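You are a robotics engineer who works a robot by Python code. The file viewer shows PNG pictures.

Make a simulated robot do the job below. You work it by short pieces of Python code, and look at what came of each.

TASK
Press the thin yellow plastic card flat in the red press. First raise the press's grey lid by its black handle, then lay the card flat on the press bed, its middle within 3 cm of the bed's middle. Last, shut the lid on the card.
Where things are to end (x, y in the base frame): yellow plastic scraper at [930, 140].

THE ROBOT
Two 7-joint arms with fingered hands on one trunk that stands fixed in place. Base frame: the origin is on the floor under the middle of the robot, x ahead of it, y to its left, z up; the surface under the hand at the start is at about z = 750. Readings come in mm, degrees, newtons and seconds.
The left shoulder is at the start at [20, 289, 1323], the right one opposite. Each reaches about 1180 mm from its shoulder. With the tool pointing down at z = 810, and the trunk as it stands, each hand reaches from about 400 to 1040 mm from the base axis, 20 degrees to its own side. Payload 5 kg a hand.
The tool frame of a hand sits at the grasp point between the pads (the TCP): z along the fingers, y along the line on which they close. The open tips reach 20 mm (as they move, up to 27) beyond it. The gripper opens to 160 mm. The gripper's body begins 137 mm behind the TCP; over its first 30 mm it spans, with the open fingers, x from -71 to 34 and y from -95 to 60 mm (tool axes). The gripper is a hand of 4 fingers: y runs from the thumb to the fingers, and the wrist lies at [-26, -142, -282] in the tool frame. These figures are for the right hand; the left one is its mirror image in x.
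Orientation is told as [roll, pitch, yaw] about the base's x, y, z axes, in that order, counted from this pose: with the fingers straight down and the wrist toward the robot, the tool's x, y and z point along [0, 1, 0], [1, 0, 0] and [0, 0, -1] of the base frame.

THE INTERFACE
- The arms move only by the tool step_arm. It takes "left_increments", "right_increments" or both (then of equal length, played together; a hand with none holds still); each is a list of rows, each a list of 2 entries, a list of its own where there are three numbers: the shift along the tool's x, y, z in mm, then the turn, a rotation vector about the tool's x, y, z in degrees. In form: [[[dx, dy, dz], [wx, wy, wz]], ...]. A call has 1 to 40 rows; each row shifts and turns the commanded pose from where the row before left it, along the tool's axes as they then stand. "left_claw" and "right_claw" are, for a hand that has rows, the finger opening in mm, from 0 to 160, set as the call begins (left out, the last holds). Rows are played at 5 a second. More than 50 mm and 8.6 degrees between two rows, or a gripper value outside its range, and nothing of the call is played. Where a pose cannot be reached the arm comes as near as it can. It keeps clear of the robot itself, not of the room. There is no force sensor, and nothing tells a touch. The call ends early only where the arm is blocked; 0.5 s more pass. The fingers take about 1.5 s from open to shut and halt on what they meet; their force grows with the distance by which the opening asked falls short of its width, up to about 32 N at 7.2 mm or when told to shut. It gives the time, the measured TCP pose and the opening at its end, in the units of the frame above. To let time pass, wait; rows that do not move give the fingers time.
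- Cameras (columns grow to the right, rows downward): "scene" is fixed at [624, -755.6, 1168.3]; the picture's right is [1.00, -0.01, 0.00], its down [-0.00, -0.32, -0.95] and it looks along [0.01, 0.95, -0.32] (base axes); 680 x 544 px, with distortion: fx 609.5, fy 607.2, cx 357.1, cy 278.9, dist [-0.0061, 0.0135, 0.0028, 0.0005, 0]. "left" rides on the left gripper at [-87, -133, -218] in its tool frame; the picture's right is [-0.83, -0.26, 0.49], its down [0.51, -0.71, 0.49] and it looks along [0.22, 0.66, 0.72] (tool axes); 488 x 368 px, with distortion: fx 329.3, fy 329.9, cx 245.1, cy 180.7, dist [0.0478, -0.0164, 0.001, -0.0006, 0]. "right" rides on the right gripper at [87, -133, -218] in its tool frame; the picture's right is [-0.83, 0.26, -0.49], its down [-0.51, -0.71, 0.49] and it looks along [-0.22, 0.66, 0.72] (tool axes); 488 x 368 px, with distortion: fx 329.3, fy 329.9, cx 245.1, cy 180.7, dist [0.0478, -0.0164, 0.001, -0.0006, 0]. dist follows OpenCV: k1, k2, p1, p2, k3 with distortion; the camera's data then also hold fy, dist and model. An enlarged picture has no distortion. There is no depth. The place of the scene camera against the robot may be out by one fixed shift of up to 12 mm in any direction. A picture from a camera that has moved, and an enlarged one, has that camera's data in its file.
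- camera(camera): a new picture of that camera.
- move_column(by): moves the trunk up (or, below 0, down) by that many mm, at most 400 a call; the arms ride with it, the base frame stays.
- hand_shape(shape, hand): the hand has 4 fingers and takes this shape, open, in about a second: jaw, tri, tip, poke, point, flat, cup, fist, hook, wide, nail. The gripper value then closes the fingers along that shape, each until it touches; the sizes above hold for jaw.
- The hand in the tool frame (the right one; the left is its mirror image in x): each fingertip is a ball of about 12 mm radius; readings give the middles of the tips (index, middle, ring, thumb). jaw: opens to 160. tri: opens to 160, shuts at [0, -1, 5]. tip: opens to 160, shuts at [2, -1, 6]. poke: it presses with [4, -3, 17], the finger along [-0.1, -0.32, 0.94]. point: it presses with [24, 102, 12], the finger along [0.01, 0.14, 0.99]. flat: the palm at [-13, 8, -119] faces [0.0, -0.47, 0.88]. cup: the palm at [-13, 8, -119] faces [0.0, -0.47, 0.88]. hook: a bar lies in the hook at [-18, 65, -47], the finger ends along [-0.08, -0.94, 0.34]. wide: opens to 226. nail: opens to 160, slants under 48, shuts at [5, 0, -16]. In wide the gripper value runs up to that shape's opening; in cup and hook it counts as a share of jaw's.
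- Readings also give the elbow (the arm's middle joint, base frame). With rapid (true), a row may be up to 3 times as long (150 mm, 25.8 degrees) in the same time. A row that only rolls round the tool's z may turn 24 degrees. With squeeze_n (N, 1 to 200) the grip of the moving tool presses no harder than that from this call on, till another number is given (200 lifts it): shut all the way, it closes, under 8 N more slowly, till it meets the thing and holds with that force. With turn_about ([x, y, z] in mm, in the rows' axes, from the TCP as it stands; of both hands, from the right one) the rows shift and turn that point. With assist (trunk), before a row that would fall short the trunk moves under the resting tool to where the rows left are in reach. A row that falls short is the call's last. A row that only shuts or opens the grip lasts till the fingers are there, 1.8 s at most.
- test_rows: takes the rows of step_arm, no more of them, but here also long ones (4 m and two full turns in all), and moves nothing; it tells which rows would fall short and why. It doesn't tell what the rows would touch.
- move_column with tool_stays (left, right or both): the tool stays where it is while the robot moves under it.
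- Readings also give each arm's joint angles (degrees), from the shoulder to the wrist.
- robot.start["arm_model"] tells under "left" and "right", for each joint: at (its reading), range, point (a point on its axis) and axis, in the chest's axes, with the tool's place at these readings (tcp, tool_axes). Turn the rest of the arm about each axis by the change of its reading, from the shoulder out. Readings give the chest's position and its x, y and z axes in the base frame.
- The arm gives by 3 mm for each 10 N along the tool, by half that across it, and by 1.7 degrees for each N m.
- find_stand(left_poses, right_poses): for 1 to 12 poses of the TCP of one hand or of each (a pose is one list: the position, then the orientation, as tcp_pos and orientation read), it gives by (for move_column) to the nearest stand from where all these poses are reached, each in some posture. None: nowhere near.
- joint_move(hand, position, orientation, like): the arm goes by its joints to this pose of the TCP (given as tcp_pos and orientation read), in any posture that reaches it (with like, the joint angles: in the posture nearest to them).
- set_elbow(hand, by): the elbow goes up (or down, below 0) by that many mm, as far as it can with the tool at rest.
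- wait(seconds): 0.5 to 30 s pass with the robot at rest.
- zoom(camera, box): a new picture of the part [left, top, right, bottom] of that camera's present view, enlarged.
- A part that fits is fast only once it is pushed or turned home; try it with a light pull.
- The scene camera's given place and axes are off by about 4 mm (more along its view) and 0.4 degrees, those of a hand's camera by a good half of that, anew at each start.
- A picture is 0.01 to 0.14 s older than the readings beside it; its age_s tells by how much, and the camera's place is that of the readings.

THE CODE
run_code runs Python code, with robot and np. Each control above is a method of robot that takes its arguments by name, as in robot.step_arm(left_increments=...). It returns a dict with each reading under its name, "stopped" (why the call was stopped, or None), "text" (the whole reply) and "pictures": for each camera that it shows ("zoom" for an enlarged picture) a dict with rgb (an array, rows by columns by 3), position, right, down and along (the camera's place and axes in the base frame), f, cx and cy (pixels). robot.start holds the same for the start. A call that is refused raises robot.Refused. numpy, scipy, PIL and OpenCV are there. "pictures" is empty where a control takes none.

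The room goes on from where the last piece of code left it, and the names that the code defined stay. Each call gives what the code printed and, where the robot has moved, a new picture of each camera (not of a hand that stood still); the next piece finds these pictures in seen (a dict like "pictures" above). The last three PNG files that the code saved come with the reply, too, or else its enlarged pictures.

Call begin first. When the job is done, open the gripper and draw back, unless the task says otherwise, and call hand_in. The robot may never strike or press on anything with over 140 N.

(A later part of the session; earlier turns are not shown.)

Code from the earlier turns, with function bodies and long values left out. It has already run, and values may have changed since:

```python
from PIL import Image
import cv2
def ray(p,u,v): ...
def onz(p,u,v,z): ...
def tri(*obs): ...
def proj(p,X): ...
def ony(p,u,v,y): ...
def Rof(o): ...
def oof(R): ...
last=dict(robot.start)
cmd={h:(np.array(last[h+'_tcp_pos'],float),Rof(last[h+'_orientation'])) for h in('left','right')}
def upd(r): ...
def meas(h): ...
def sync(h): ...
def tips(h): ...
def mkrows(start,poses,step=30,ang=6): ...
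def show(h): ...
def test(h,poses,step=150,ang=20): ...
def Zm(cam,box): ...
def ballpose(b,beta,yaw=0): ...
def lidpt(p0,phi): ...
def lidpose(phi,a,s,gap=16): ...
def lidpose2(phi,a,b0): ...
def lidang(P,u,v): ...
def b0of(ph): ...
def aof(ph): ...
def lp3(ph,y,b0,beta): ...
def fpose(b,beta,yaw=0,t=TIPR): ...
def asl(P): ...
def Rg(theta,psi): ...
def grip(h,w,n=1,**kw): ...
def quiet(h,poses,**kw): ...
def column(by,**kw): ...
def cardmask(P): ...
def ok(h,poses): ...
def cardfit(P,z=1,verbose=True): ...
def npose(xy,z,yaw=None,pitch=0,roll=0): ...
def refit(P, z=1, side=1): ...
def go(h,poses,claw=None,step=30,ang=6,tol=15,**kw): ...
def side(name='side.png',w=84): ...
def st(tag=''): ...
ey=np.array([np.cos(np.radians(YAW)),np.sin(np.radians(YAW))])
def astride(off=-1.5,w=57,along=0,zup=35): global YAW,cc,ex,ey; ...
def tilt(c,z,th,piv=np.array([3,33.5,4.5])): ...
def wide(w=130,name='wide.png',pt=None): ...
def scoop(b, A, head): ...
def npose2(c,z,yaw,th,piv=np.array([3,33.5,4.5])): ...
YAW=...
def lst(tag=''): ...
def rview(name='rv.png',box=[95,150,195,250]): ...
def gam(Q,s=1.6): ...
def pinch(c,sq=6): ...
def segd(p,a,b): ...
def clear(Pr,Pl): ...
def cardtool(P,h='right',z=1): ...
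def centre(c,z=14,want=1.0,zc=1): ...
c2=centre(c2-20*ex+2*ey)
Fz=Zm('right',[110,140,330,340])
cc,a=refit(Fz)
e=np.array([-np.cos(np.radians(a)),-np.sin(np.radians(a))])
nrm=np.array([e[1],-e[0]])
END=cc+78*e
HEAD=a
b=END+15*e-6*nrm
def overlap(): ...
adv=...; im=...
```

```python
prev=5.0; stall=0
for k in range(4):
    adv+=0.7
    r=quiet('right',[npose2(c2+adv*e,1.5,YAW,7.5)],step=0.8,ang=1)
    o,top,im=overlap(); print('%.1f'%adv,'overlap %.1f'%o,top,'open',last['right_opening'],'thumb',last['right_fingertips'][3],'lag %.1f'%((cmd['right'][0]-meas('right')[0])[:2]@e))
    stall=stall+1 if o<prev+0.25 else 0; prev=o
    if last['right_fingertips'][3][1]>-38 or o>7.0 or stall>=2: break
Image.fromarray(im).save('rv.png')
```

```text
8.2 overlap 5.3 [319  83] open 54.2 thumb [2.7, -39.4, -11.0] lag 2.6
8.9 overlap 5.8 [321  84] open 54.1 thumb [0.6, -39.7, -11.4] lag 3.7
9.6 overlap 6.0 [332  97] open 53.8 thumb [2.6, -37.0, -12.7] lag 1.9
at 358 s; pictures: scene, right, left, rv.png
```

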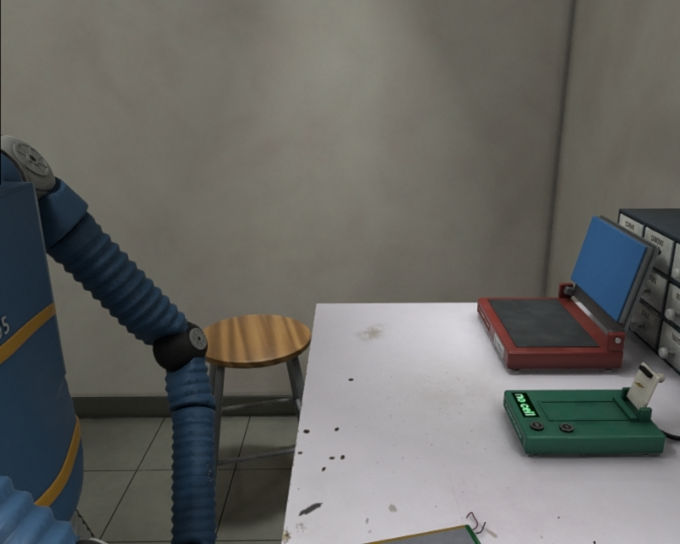

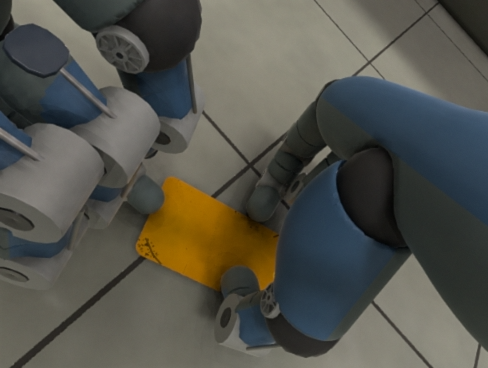

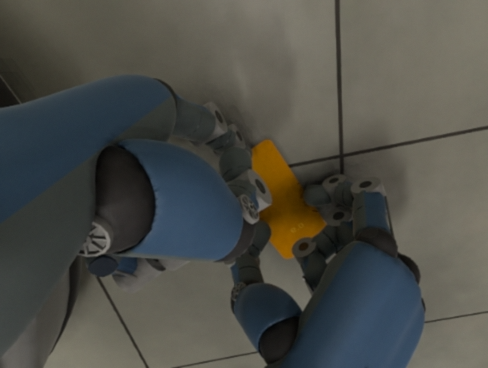

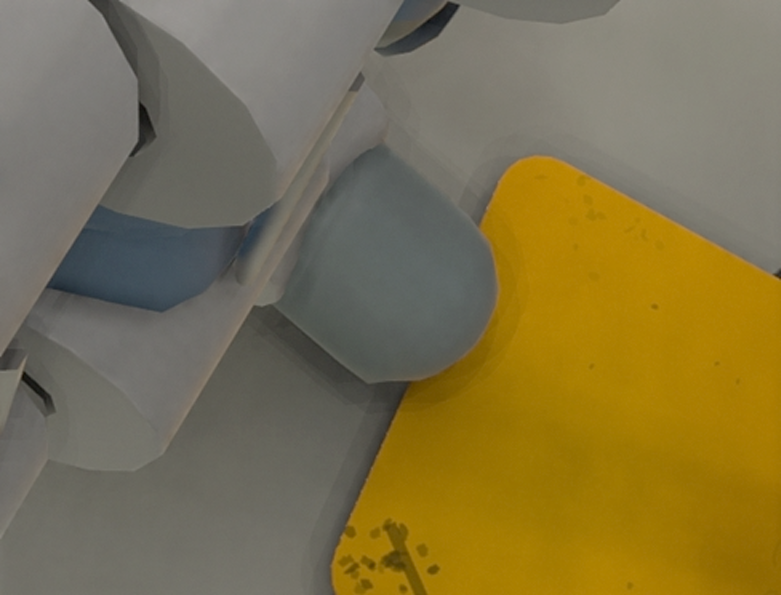

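```python
st(); c3=c2+adv*e
quiet('right',[npose2(c3,22,YAW,7.5)],step=4); quiet('right',[npose(c3,28)],step=4,ang=2); st()
grip('right',69,squeeze_n=200); grip('right',57); upd(robot.wait(seconds=1.0)); st(); lst()
Fz=Zm('right',[110,160,310,330]); cardtool(Fz,z=3); refit(Fz,z=3); Image.fromarray(gam(Fz,2)).save('a.png')
```

```text
z 8.4 dTCP [ 4.  -0.3  2.6] [0.2, 6.8, 21.1] [3.2, 35.6, -9.7] [2.6, -37.0, -12.7] ring -98.7 open 53.8
 z 28.3 dTCP [ 0.9 -0.5  0.3] [0.4, -0.2, 21.4] [4.5, 36.6, -14.3] [3.2, -38.0, -16.4] ring -87.8 open 49.0
t 363.6 open 69.6 [[0.0, 46.0, 4.6], [-15.3, -5.3, -74.1], [-45.3, -10.7, -87.8], [0.2, -47.1, 1.4]] pos [492.0, -131.4, 27.9] None
t 364.7 open 56.6 [[1.8, 39.8, -7.0], [-14.3, -6.1, -73.5], [-44.9, -11.2, -85.4], [1.7, -42.0, -8.5]] pos [492.0, -131.4, 27.9] None
 z 27.8 dTCP [ 1.  -0.4 -0.2] [0.4, -0.2, 21.4] [1.6, 41.3, -7.2] [2.3, -43.0, -9.5] ring -85.4 open 56.4
 L tip [458.2 -47.8  13.4] dTCP [ 1.1 -1.7  0.9] [-0.7, 70.0, 112.5] [-23.7, 100.3, -1.5]
card in tool: x -45.1..83.3  y -36.2..30.6  z 25.0  axis -66.4
refit [ 489.7 -128.8] axis -66.4 width 68.0 seen 128
at 366 s; pictures: scene, right, left, a.png
```

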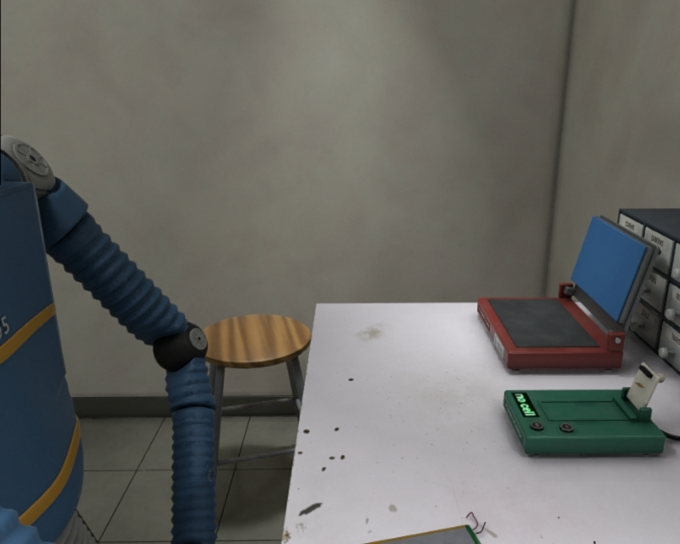

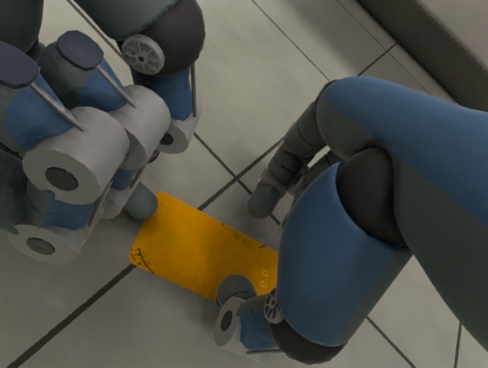

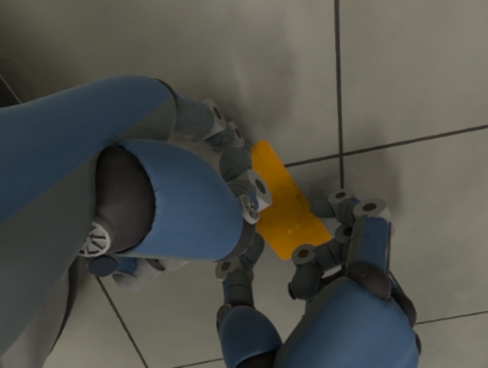

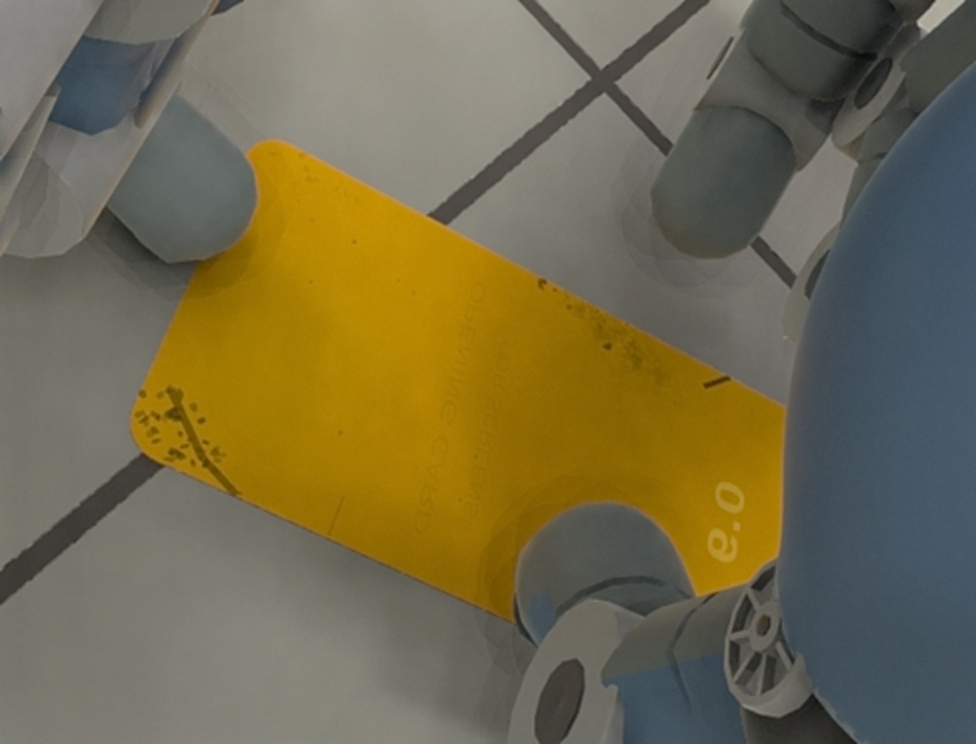

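```python
quiet('left',[scoop([*(b+20*e),30],28,HEAD),scoop([*(b+110*e),90],30,HEAD)],step=15)
go('right',[npose(c3,70),([470,-220,90],[0,0,85])],step=20)
P=robot.camera(camera='right')['pictures']['right']
c=proj(P,[270,-150,15]); print(c,P['position'])
x0=np.clip(c[0]-80,0,328); y0=np.clip(c[1]-60,0,248)
Fz=Zm('right',[x0,y0,x0+160,y0+120]); Image.fromarray(gam(Fz,1.6)).save('a.png'); RB=P
```

```text
NOT PLAYED left hand would fall short: row 4, 5, 6, 7, 8, 9 (row 4: the arm would meet the robot's body; short by 11.0 mm and 0.0 degrees; another posture of the arm reaches the last pose; with assist the robot looks for a place from which the rows are in reach)
left fingertips at the last pose, as now bent (base frame): [[414.0, 55.0, 88.0], [360.0, 76.0, 225.0], [332.0, 70.0, 232.0], [412.0, 73.0, 153.0]]

right t 369.3 pos [470.9, -220.1, 90.1] ori [0.1, -0.4, 85.0] open 56.4 | cmd [ 470. -220.   90.] [ 0.  0. 85.] | stopped None
   joints [64.2, 13.3, 13.0, 59.2, -112.9, 33.2, 12.1] elbow [397.6, -385.9, 778.0]
[ 33.8 127.8] [ 373.1 -347.   306.4]
at 369 s; pictures: scene, right, a.png
```

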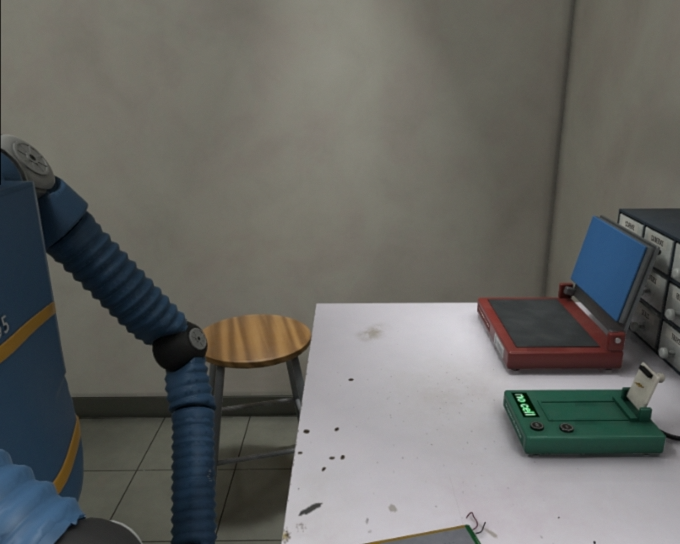

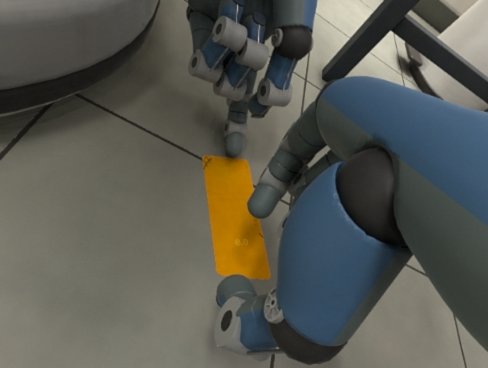

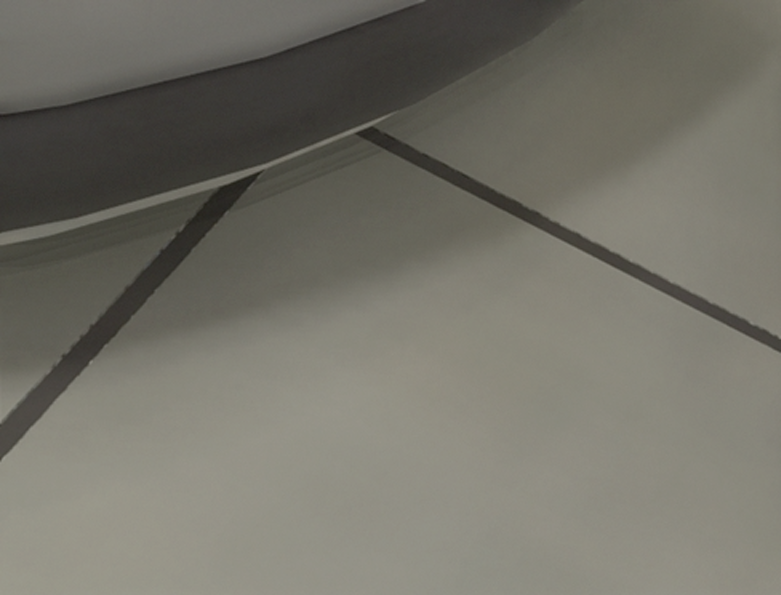

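```python
for u_,v_ in [(0,232),(130,203),(260,168),(400,113),(575,0)]:
    print([ (z,round(float(np.hypot(*onz(Fz,u_,v_,z)[:2])),1)) for z in (0,5,10,20)],onz(Fz,u_,v_,0))
print('strip',[round(float(np.hypot(*onz(Fz,u_,v_,0)[:2])),1) for u_,v_ in [(0,243),(130,210),(260,172)]])
print('band top',[[round(float(np.hypot(*onz(Fz,u_,v_,z)[:2])),1) for z in (20,30,40,50)] for u_,v_ in [(0,114),(260,58),(420,3)]])
A1=Zm('right',[192,110,274,172]); A2=Zm('right',[0,70,82,132])
Image.fromarray(np.hstack([gam(A1,1.6),gam(A2,1.6)])).save('a.png')
```

```text
[(0, 304.1), (5, 307.4), (10, 310.6), (20, 317.2)] [ 252.6 -169.3    0. ]
[(0, 308.1), (5, 311.1), (10, 314.1), (20, 320.1)] [ 274.  -140.9    0. ]
[(0, 316.0), (5, 318.4), (10, 321.0), (20, 326.1)] [ 298.  -105.1    0. ]
[(0, 329.6), (5, 331.1), (10, 332.7), (20, 336.1)] [325.7 -50.5   0. ]
[(0, 368.4), (5, 367.4), (10, 366.5), (20, 365.1)] [362.1  67.8   0. ]
strip [307.7, 310.4, 317.2]
band top [[279.7, 287.4, 295.1, 302.9], [292.3, 298.0, 303.9, 310.0], [312.8, 315.6, 318.8, 322.4]]
at 369 s; pictures: a.png
```

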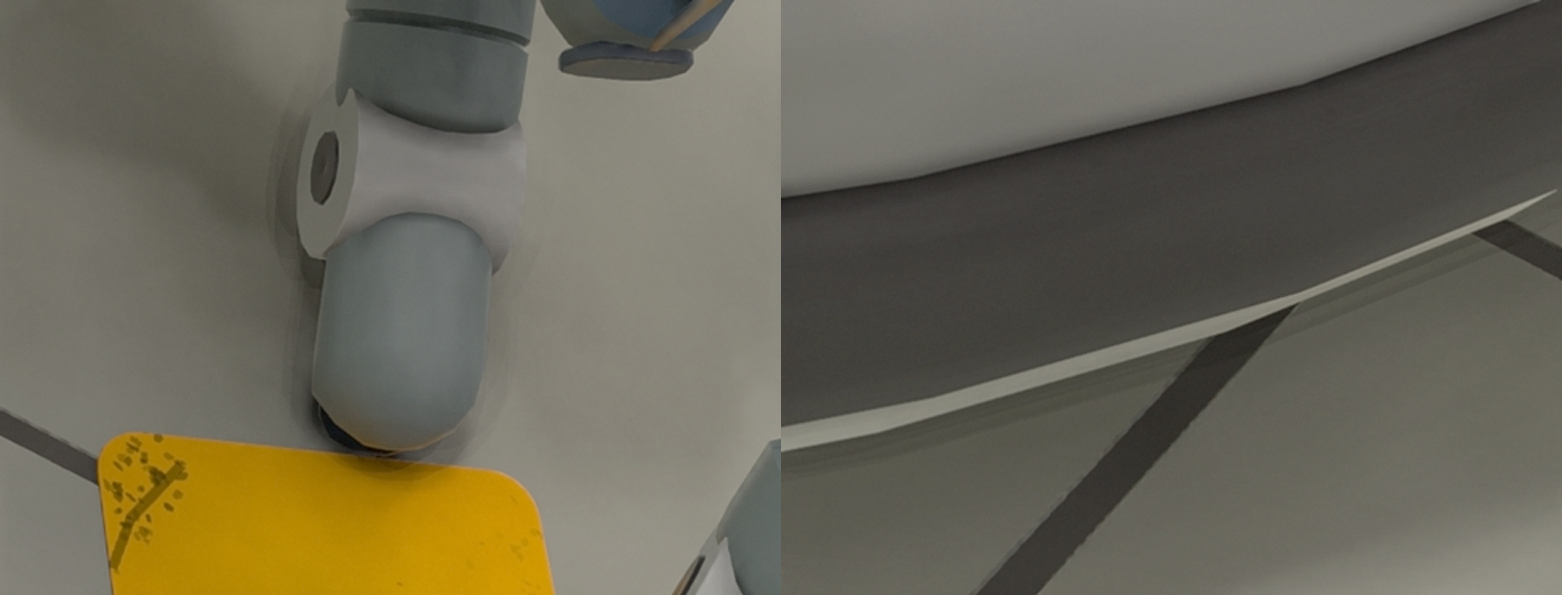

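```python
quiet('left',[scoop([*(b+22*e+12*nrm),32],28,HEAD)],step=6); lst()
YAW=23.6
go('right',[npose([490,-150],70)],step=20)
c2=astride(off=-3.0,along=-15)
c2=centre(c2)
pinch(c2)
def slide(c_from,c_to,y_from,y_to,th=1,z=1.0):
    n=max(1,int(np.ceil(max(np.linalg.norm(np.array(c_to)-c_from)/30,abs(y_to-y_from)/9))))
    for i in range(1,n+1):
        f=i/n; r=quiet('right',[npose2(c_from+(np.array(c_to)-c_from)*f,z,y_from+(y_to-y_from)*f,th)],step=4,ang=1.5)
        if r['stopped'] or last['right_fingertips'][3][1]>-37.5: st('slide failed'); return False
    return True
for ctr,yw in (([490,-150],20),([480,-150],15),([470,-160],15),([470,-170],10),([480,-160],5)):
    print(ctr,yw,[ok('right',[npose2(ctr,1.5,yw,1),npose2(ctr,1.5,yw,th)])[0] for th in (20,25,30)])
```

```text
L tip [459.9 -22.2  31. ] dTCP [ 0.9  0.1 -1.1] [-0.1, 69.8, 113.0] [-23.1, 99.8, -0.5]
right t 373.6 pos [490.6, -152.6, 70.2] ori [0.5, -0.2, 23.7] open 56.4 | cmd [ 491.  -152.3   70. ] [ 0.   0.  23.6] | stopped None
   joints [56.0, 17.5, 36.0, 72.5, -19.6, 37.7, -43.8] elbow [362.9, -404.4, 732.8]
t 374.9 open 69.5 [[0.0, 46.2, 3.3], [-14.3, -6.1, -73.5], [-44.9, -11.2, -85.4], [0.8, -48.5, 2.8]] pos [490.8, -152.5, 70.3] None
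t 376.1 open 56.8 [[2.7, 41.0, -6.5], [-16.0, -5.9, -73.6], [-45.5, -11.7, -86.6], [2.5, -42.2, -8.7]] pos [490.8, -152.6, 70.3] None
refit [ 489.7 -128.1] axis -66.5 width 68.7 seen 159
card in tool: x -39.8..96.0  y -33.6..33.1  z 15.1  axis -66.6
card in tool: x -37.7..97.7  y -35.0..31.6  z 13.9  axis -66.5
card in tool: x -39.0..97.4  y -30.7..36.4  z 13.1  axis -66.5
card in tool: x -38.7..96.8  y -32.3..34.6  z 12.8  axis -66.4
down z 7.9 dTCP [ 0.8 -0.7  2.9] [0.3, 0.1, 23.6] [2.7, 41.0, -6.5] [1.0, -41.5, -8.8] ring -85.6 open 56.7
pinched z 5.9 dTCP [4.  0.7 7.4] [0.2, -0.6, 23.4] [2.9, 37.4, -9.2] [2.0, -39.8, -10.6] ring -97.8 open 54.2
eased z 6.2 dTCP [3.6 0.6 4.7] [0.3, -0.6, 23.5] [3.3, 39.3, -9.0] [1.4, -39.6, -11.7] ring -97.8 open 54.5
[490, -150] 20 [True, True, True]
[480, -150] 15 [True, True, True]
[470, -160] 15 [True, True, True]
[470, -170] 10 [True, True, True]
[480, -160] 5 [True, True, True]
at 387 s; pictures: scene, right, left, 882_zoom.png, 885_zoom.png, 888_zoom.png
```

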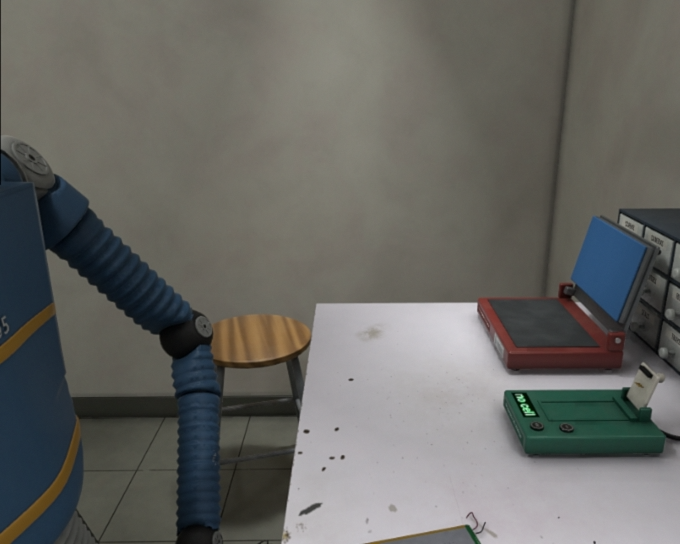

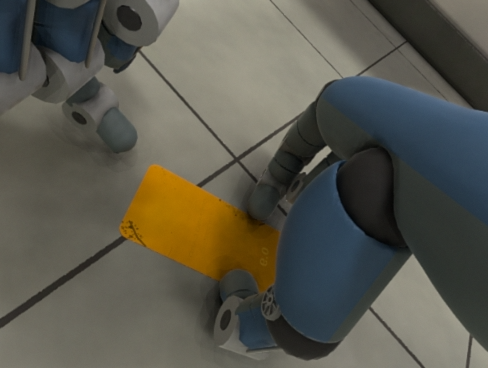

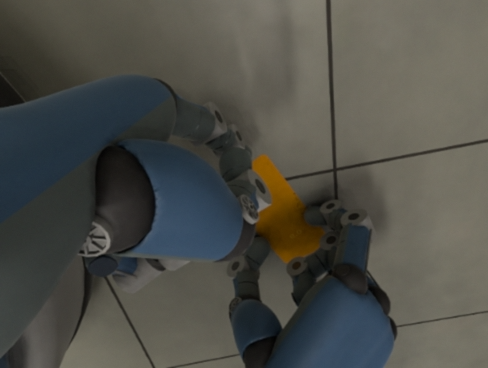

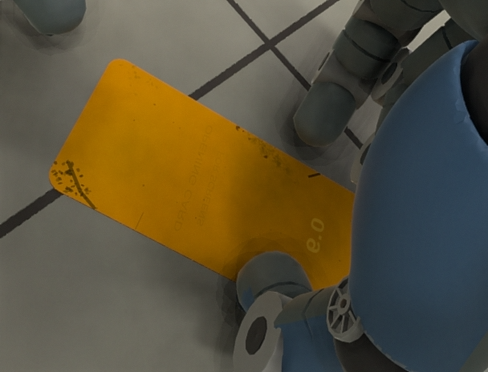

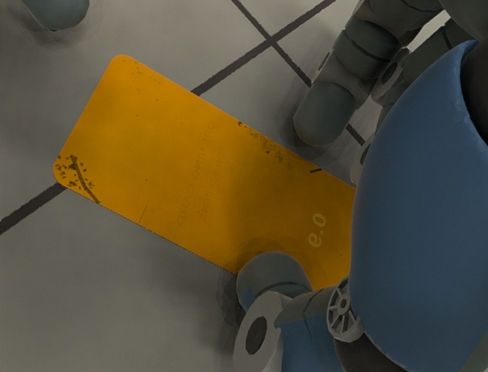

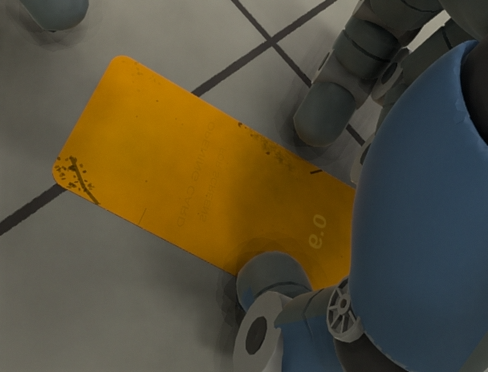

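```python
CT=np.array([492.,-152.])
if slide(c2,CT,YAW,12.):
    YAW=12.; c2=CT.copy()
    print(clear(npose2(c2,1.5,YAW,28),meas('left')))
    for th in (10,16,20,24,28):
        r=quiet('right',[npose2(c2,1.0,YAW,th)],step=2,ang=1); st(th)
        if r['stopped'] or last['right_fingertips'][3][1]>-37.5: break
A2=Zm('left',[225,125,385,285]); Image.fromarray(gam(A2,1.6)).save('a.png')
```

```text
slide failed z 1.5 dTCP [ 1.7 -0.1 -0.1] [0.2, 0.9, 12.2] [4.5, 34.0, -12.1] [3.1, -34.8, -16.3] ring -103.0 open 50.0
at 390 s; pictures: scene, right, a.png
```

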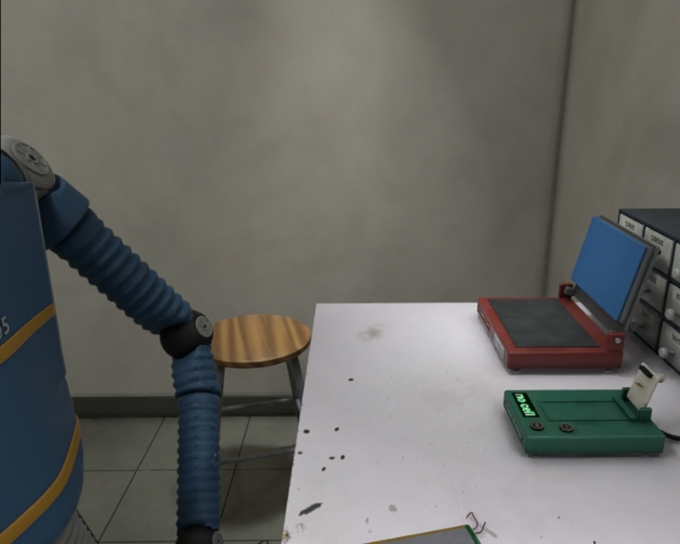

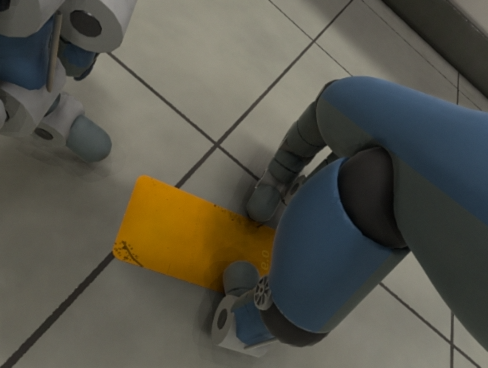

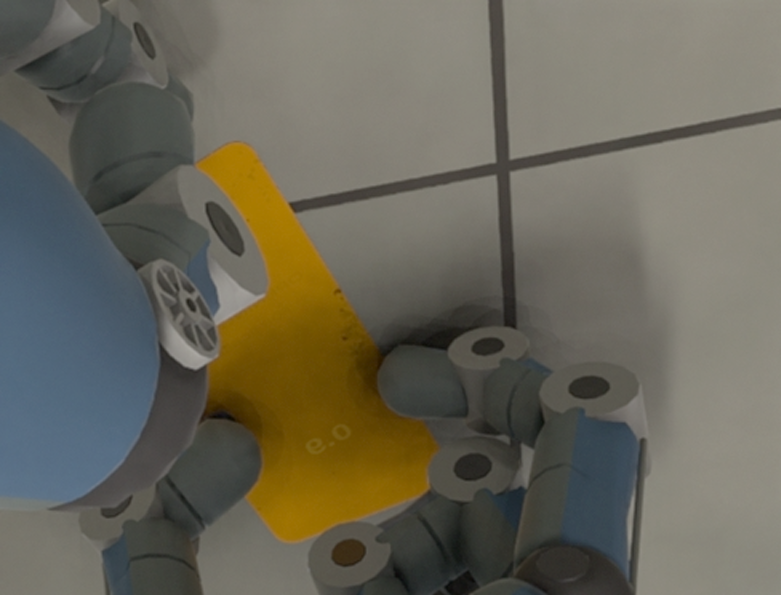

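```python
YAW=12.
c2=astride(off=-3.0,along=-15)
c2=centre(c2)
pinch(c2)
print(c2,YAW,clear(npose2(c2,1.5,YAW,28),meas('left')))
for th in (5,10,16,20,24,28):
    r=quiet('right',[npose2(c2,1.0,YAW,th)],step=2,ang=1); st(th)
    if r['stopped'] or last['right_fingertips'][3][1]>-37.5: break
A2=Zm('left',[225,125,385,285]); Image.fromarray(gam(A2,1.6)).save('a.png')
```

```text
t 394.5 open 70.1 [[0.0, 46.7, 2.8], [-15.7, -6.0, -73.6], [-45.6, -10.4, -87.0], [0.9, -47.0, 2.4]] pos [492.6, -154.9, 33.4] None
t 395.5 open 57.3 [[2.4, 40.4, -7.4], [-16.2, -6.3, -72.8], [-44.5, -10.9, -85.7], [2.0, -41.6, -8.5]] pos [492.6, -155.0, 33.4] None
refit [ 484.6 -137. ] axis -69.6 width 68.3 seen 151
card in tool: x -41.9..98.5  y -34.4..32.7  z 15.4  axis -69.5
card in tool: x -40.0..97.9  y -34.7..31.7  z 11.2  axis -69.5
card in tool: x -41.8..96.9  y -31.8..35.4  z 13.9  axis -69.6
down z 7.4 dTCP [1.8 0.2 2.4] [0.0, -0.3, 20.3] [1.6, 41.1, -7.0] [2.0, -41.6, -8.5] ring -85.7 open 56.6
pinched z 3.3 dTCP [ 0.5 -1.8  4.8] [0.4, 0.1, 20.0] [3.5, 36.8, -9.6] [1.6, -43.4, -12.0] ring -102.5 open 53.2
eased z 3.3 dTCP [ 0.3 -1.6  1.8] [0.4, 0.0, 20.1] [2.7, 36.3, -10.6] [1.6, -43.4, -12.0] ring -102.5 open 53.2
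[ 485.1 -152.8] 20.429073333740234 {'palm': 113, 'ring': 84, 'thumb': 86}
5 z 6.8 dTCP [2.1 0.1 2.9] [0.5, 4.4, 20.4] [2.7, 36.3, -10.6] [1.6, -43.4, -12.0] ring -102.5 open 53.2
10 z 8.1 dTCP [2.  0.7 1.4] [0.5, 9.5, 20.3] [2.7, 36.3, -10.6] [1.6, -43.4, -12.0] ring -102.5 open 53.2
16 z 12.1 dTCP [2.7 0.3 2. ] [0.5, 15.4, 20.4] [2.7, 36.3, -10.6] [1.6, -43.4, -12.0] ring -102.5 open 53.2
20 z 13.7 dTCP [3.2 0.5 1.5] [0.3, 19.1, 20.4] [2.7, 36.3, -10.6] [2.0, -42.8, -10.7] ring -102.5 open 53.2
24 z 15.6 dTCP [4.8 0.6 1.4] [0.5, 23.2, 20.5] [3.9, 34.1, -10.8] [2.5, -42.5, -12.3] ring -102.5 open 53.3
28 z 18.3 dTCP [5.3 1.5 2.1] [0.7, 27.4, 20.6] [3.9, 34.1, -10.8] [2.3, -41.1, -12.0] ring -102.5 open 53.3
at 414 s; pictures: scene, right, a.png
```

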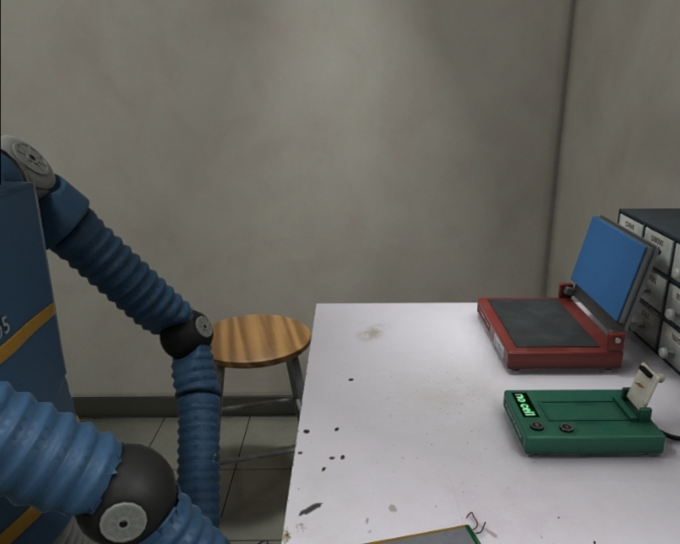

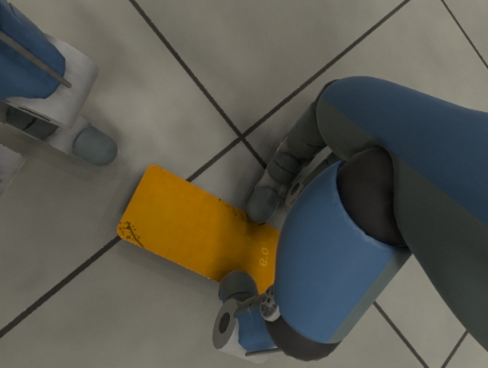

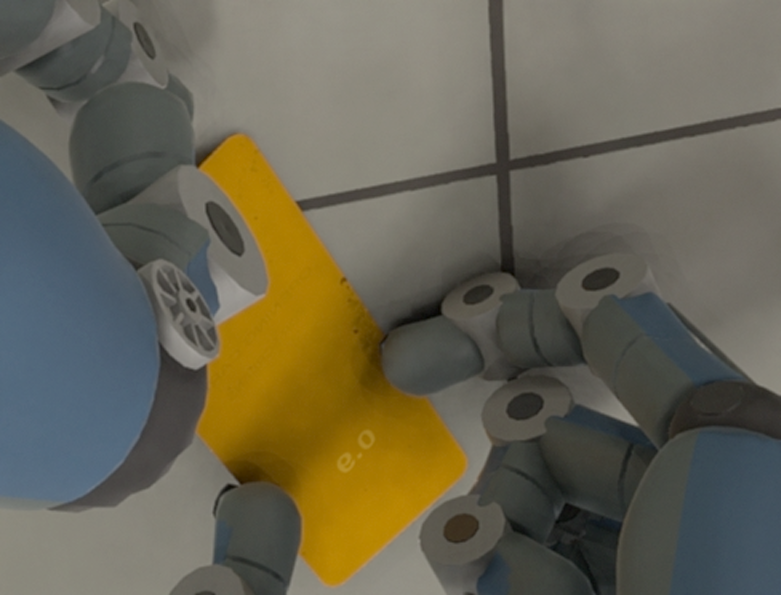

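```python
show('right')
Fz=Zm('right',[95,140,315,305]); p,R=meas('right')
m=cardmask(Fz); cs,_=cv2.findContours(m,cv2.RETR_EXTERNAL,cv2.CHAIN_APPROX_NONE); cpix=max(cs,key=cv2.contourArea)[:,0,:]
def onplane(P,u_,v_,p0,n): o,d=ray(P,u_,v_); return o+d*((p0-o)@n)/(d@n)
pl0=p+R@np.array([0,0,3.0]); Q3=np.array([onplane(Fz,float(u_),float(v_),pl0,R[:,2]) for u_,v_ in cpix]); q=(Q3-p)@R
sel=q[np.abs(q[:,0]-55)<20]; print('edges y',np.median(sel[sel[:,1]<0,1]),np.median(sel[sel[:,1]>0,1]))
for yy in (-25,-20,0,20): 
    s_=q[np.abs(q[:,1]-yy)<1.5]; k=s_[np.argmax(s_[:,0])]; print(yy,k,p+R@k)
for xx in (30,80):
    s_=q[(np.abs(q[:,0]-xx)<1.5)]; print('x',xx,'hinge',p+R@s_[np.argmax(s_[:,1])],'raised',p+R@s_[np.argmin(s_[:,1])])
```

```text
right t 413.5 pos [497.0, -151.6, 18.3] ori [0.7, 27.4, 20.6] open 53.3 | cmd [ 491.7 -153.1   16.2] [-0.  28.  20.4] | stopped None
   joints [56.0, -12.4, -12.0, 41.5, 37.5, -6.8, -40.0] elbow [364.9, -198.0, 726.2]
edges y -32.5141062456674 35.11707773595859
-25 [ 95.3 -24.2   3. ] [442.6 -70.2  27.8]
-20 [ 96.  -18.6   3. ] [447.  -67.8  25.2]
0 [98.1  1.1  3. ] [462.6 -59.7  16.2]
20 [99.9 21.3  3. ] [478.8 -51.7   6.9]
x 30 hinge [ 516.  -113.7   -0.8] raised [ 458.9 -133.    30.4]
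x 80 hinge [496.6 -67.1   0.8] raised [439.6 -86.6  32. ]
at 414 s; pictures: 958_zoom.png
```

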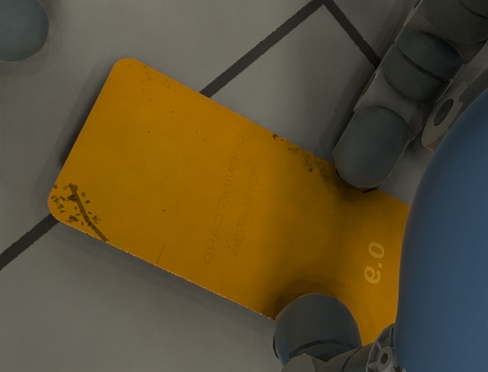

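```python
e=np.array([-0.384,0.923]); nrm=np.array([0.923,0.384]); S_=np.array([437.3,-69.4])-1.5*nrm
for hd in (-70,-80,-90,-100):
    print(hd,ok('left',[scoop([*(S_+28*e),25],28,hd),scoop([*(S_+22*e),14.5],28,hd),scoop([*(S_-2*e),14.5],28,hd)])[0],clear(meas('right'),scoop([*S_,14.5],28,hd)),clear(npose([485,-140],5,22),scoop([*S_,14.5],28,hd)))
```

```text
-70 False {'palm': 100, 'ring': 107, 'thumb': 75} {'palm': 82, 'ring': 46, 'thumb': 92}
-80 True {'palm': 99, 'ring': 107, 'thumb': 74} {'palm': 97, 'ring': 52, 'thumb': 100}
-90 True {'palm': 97, 'ring': 108, 'thumb': 73} {'palm': 111, 'ring': 61, 'thumb': 107}
-100 True {'palm': 95, 'ring': 108, 'thumb': 71} {'palm': 124, 'ring': 70, 'thumb': 114}
at 414 s; pictures: scene
```

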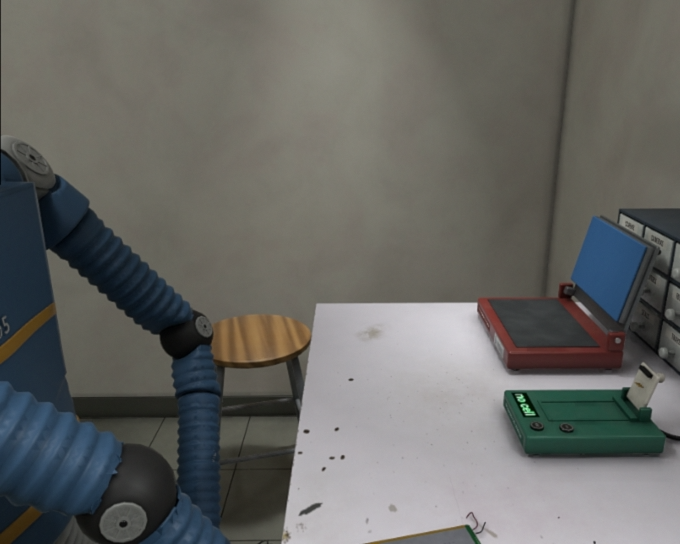

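```python
HEAD=-86; AA=25
quiet('left',[scoop([*(S_+30*e+6*nrm),26],AA,HEAD)],step=5,ang=2); lst()
quiet('left',[scoop([*(S_+20*e),20],AA,HEAD)],step=3,ang=2); lst()
for z in (16.5,15):
    quiet('left',[scoop([*(S_+20*e),z],AA,HEAD)],step=2); lst(z)
st()
def rview2(box=[70,165,190,265]):
    Q=Zm('right',box); im=(255*(Q['rgb']/255.)**0.7).astype(np.uint8).copy()
    t=tips('left')[0]; q=proj(Q,t); rad=12*Q['f']/((t-Q['position'])@Q['along'])
    cv2.circle(im,(int(q[0]),int(q[1])),int(rad),(255,0,0),1)
    q=proj(Q,[439.2,-71.3,14]); cv2.circle(im,(int(q[0]),int(q[1])),int(rad),(0,255,0),1)
    im=cv2.resize(im,None,fx=1.6,fy=1.6,interpolation=cv2.INTER_CUBIC); Image.fromarray(im).save('rv.png'); return Q,im
Q,_=rview2()
```

```text
L tip [431.7 -40.   24.5] dTCP [ 0.8  0.1 -1. ] [-0.1, 73.3, 93.7] [-23.3, 100.0, -0.3]
 L tip [429.8 -49.7  18.9] dTCP [ 0.6  1.9 -0.6] [-0.2, 73.3, 93.6] [-23.3, 100.0, -0.3]
16.5 L tip [429.  -51.7  14.5] dTCP [-0.2 -0.1 -1.5] [-0.1, 73.3, 93.6] [-23.3, 100.0, -0.3]
15 L tip [430.  -49.7  12.7] dTCP [ 0.8  1.9 -1.8] [-0.1, 73.3, 93.6] [-23.3, 100.0, -0.3]
 z 17.5 dTCP [4.1 0.8 1.3] [0.5, 27.4, 20.5] [3.2, 33.8, -13.8] [2.2, -37.9, -15.0] ring -102.5 open 44.7
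at 419 s; pictures: scene, right, left, rv.png
```

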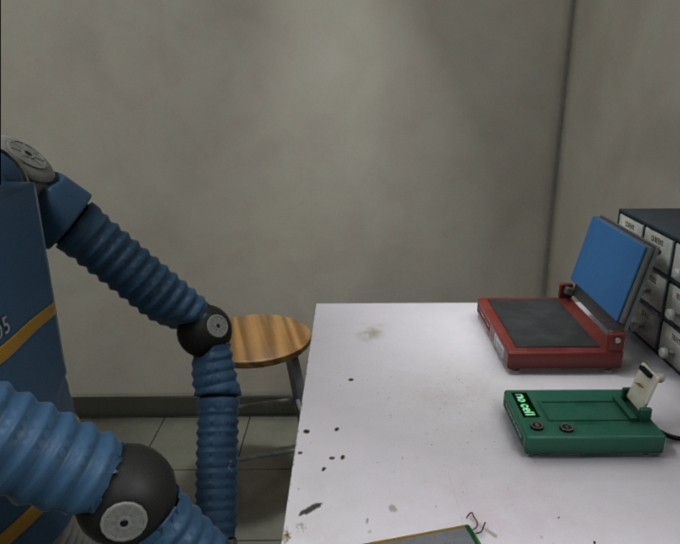

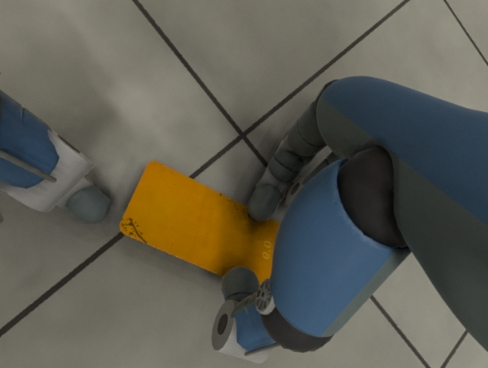

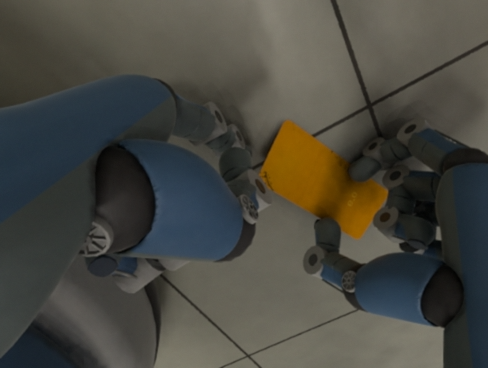

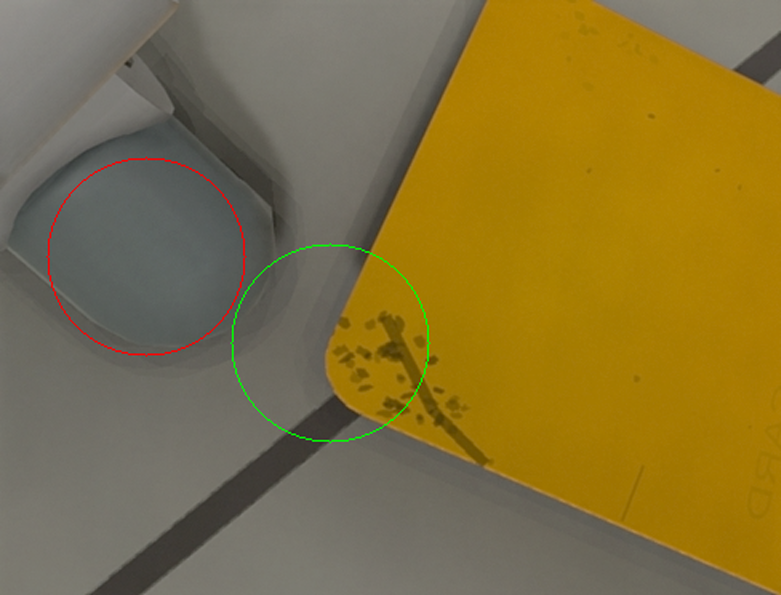

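```python
from scipy.optimize import least_squares
def tiltfit(P):
    m=cardmask(P); cs,_=cv2.findContours(m,cv2.RETR_EXTERNAL,cv2.CHAIN_APPROX_NONE); cp=max(cs,key=cv2.contourArea)[:,0,:]
    p,R=meas('right'); Q3=np.array([onplane(P,float(u_),float(v_),p+R@np.array([0,0,2.]),R[:,2]) for u_,v_ in cp]); q=(Q3-p)@R
    s_=(q[:,0]>30)&(q[:,0]<85); hi=cp[s_&(q[:,1]>10)]; ra=cp[s_&(q[:,1]<-10)]
    Hh=np.array([onz(P,float(u_),float(v_),0.9) for u_,v_ in hi]); h0=Hh.mean(0); ee=np.linalg.svd(Hh-h0)[2][0]; ee*=np.sign(ee[1]); nn=np.array([ee[1],-ee[0],0])
    def wid(th):
        n=np.array([0,0,1.])*np.cos(th)+nn*np.sin(th); X=np.array([onplane(P,float(u_),float(v_),h0,n) for u_,v_ in ra[::5]])-h0
        return np.median(np.linalg.norm(X-np.outer(X@ee,ee),axis=1))
    return h0,ee,nn,cp,wid
P2=robot.camera(camera='left')['pictures']['left']
A2=Zm('left',[250,110,400,250]); Fz=Zm('right',[95,140,315,305])
h0,ee,nn,cp,wid=tiltfit(Fz); print(h0,ee*100,[(t,round(wid(np.radians(t)),1)) for t in (20,24,27,30)])
Image.fromarray(np.hstack([gam(A2,1.5)[:550],gam(Fz,1.5)[:550]])).save('a.png')
```

```text
[505.4 -86.4   0.9] [-40.2  91.6   0. ] [(20, np.float64(63.8)), (24, np.float64(65.4)), (27, np.float64(66.8)), (30, np.float64(68.6))]
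at 419 s; pictures: a.png
```

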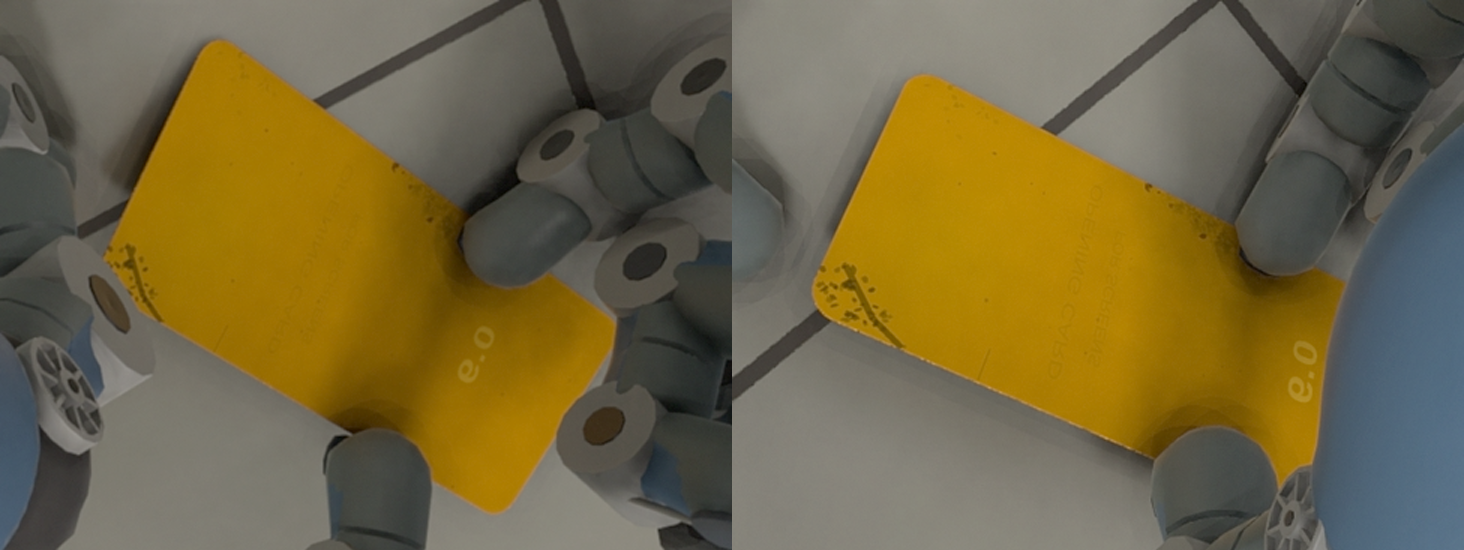

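```python
bv=onz(Q,168/1.6,247/1.6,13.5); print('ball seen',bv,'read',tips('left')[0])
tg=np.array([441.7,-70.5]); dlt=tg-bv[:2]; print(dlt)
b0=S_+20*e; ims=[]
for f in (0.6,0.95):
    quiet('left',[scoop([*(b0+f*dlt),15.8],AA,HEAD)],step=2.5); lst(f); st(); ims.append(rview2()[1])
Image.fromarray(np.hstack(ims)).save('rv.png')
A2=Zm('left',[220,110,370,250])
```

```text
ball seen [432.6 -50.4  13.5] read [430.  -49.7  12.7]
[  9.1 -20.1]
0.6 L tip [434.1 -63.1  14.2] dTCP [-0.6  0.4 -1.2] [-0.1, 73.2, 93.7] [-23.3, 100.0, -0.3]
 z 16.3 dTCP [2.  0.3 0.1] [0.5, 27.9, 20.6] [6.1, 18.0, -15.1] [2.9, -21.8, -16.9] ring -87.0 open 13.6
0.95 L tip [437.2 -69.7  13.8] dTCP [-0.7  0.8 -1.6] [-0.2, 73.2, 93.6] [-23.3, 100.0, -0.3]
 z 16.3 dTCP [2.  0.3 0.1] [0.5, 27.9, 20.6] [6.8, 8.3, -15.5] [2.7, -12.9, -17.4] ring -98.4 open 0.0
at 423 s; pictures: scene, right, left, rv.png
```

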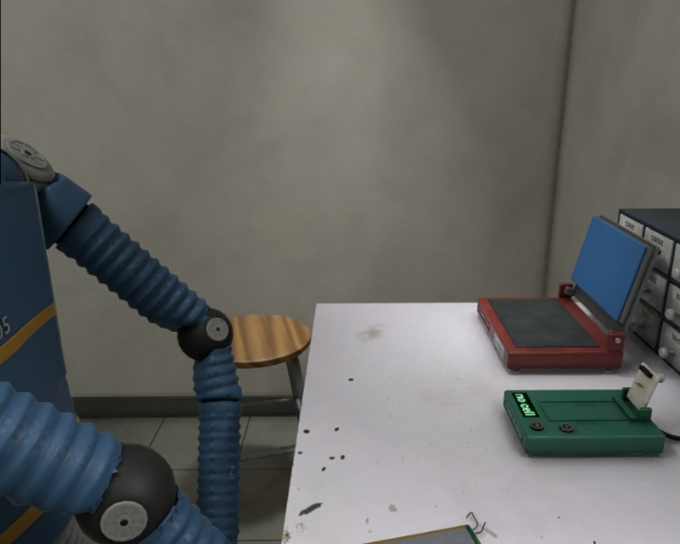

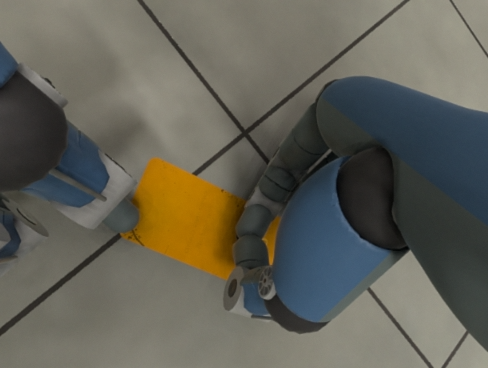

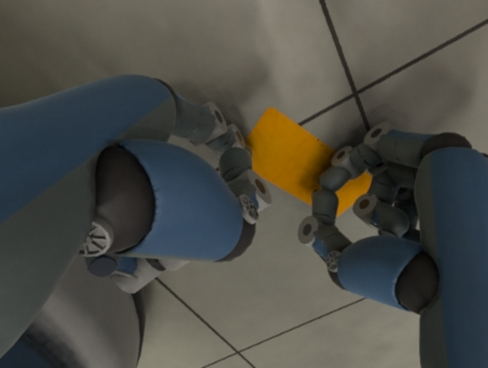

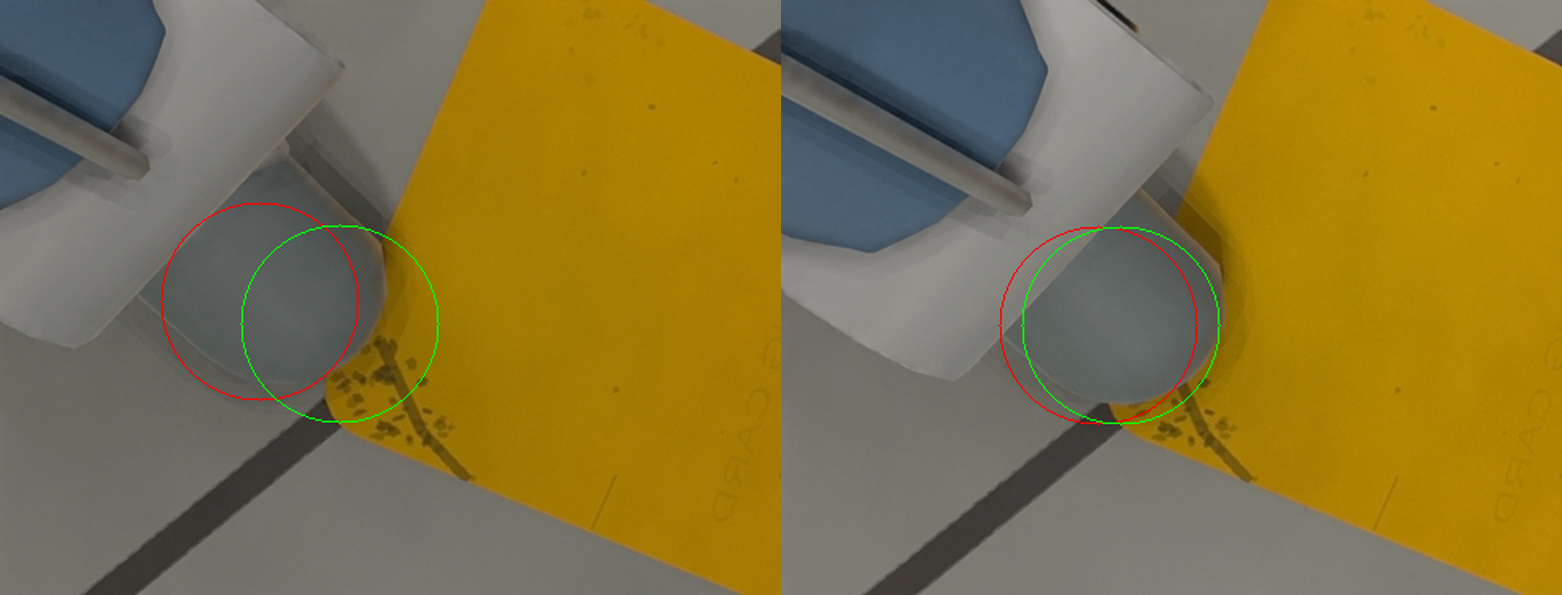

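```python
quiet('left',[scoop([*(b0+0.95*dlt),24],AA,HEAD),scoop([*(S_+30*e+4*nrm),24],AA,HEAD)],step=5)
quiet('right',[npose2(c2,25,YAW,28)],step=6); quiet('right',[npose(c2,35)],step=8,ang=4)
c2=astride(off=-3.0,along=-12)
c2=centre(c2)
pinch(c2,sq=5)
ZP=-1.5
for th in (4,10,16):
    r=quiet('right',[npose2(c2,ZP,YAW,th)],step=2,ang=1.5); st(th)
    if r['stopped'] or last['right_opening']<51.5: break
Fz=Zm('right',[95,140,315,305])
h0,ee,nn,cp,wid=tiltfit(Fz); print(h0,ee*100,[(t,round(wid(np.radians(t)),1)) for t in (12,16,20)])
```

```text
t 431.0 open 69.7 [[-0.2, 47.5, 3.9], [-14.2, -5.7, -73.9], [-45.9, -11.3, -86.8], [-0.9, -47.6, 2.8]] pos [486.6, -154.7, 36.1] None
t 431.8 open 57.1 [[2.1, 41.0, -7.0], [-14.2, -5.7, -73.9], [-45.9, -11.3, -86.8], [2.1, -41.9, -10.5]] pos [486.7, -154.8, 36.1] None
refit [ 492.1 -132.7] axis -64.7 width 68.2 seen 149
card in tool: x -40.5..96.1  y -31.1..35.7  z 16.1  axis -64.8
card in tool: x -40.9..93.9  y -32.6..34.4  z 12.2  axis -64.9
down z 8.0 dTCP [0.5 1.  3. ] [0.3, 0.0, 25.3] [3.1, 41.0, -7.6] [2.1, -41.9, -10.5] ring -86.8 open 56.8
pinched z 5.4 dTCP [4.  1.3 6.9] [0.2, -0.5, 25.1] [3.7, 37.2, -8.6] [2.3, -40.2, -11.7] ring -98.8 open 54.1
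eased z 5.7 dTCP [3.5 1.2 4.2] [0.2, -0.6, 25.2] [3.7, 37.2, -8.6] [1.9, -39.5, -10.8] ring -100.2 open 54.2
4 z 6.1 dTCP [4.3 1.7 5.3] [0.3, 2.8, 25.1] [2.2, 36.8, -9.5] [2.0, -40.8, -9.9] ring -101.0 open 54.1
10 z 10.3 dTCP [4.1 0.8 6.1] [0.2, 8.9, 25.0] [2.2, 36.8, -9.5] [2.0, -40.8, -9.9] ring -101.0 open 54.1
16 z 12.4 dTCP [6.1 1.9 4.8] [0.3, 14.9, 25.2] [3.3, 36.1, -10.1] [2.5, -42.3, -10.0] ring -101.0 open 53.7
[505.4 -79.6   0.9] [-44.9  89.3   0. ] [(12, np.float64(66.7)), (16, np.float64(68.6)), (20, np.float64(71.1))]
at 445 s; pictures: scene, right, left, 999_zoom.png, 1002_zoom.png, 1018_zoom.png
```

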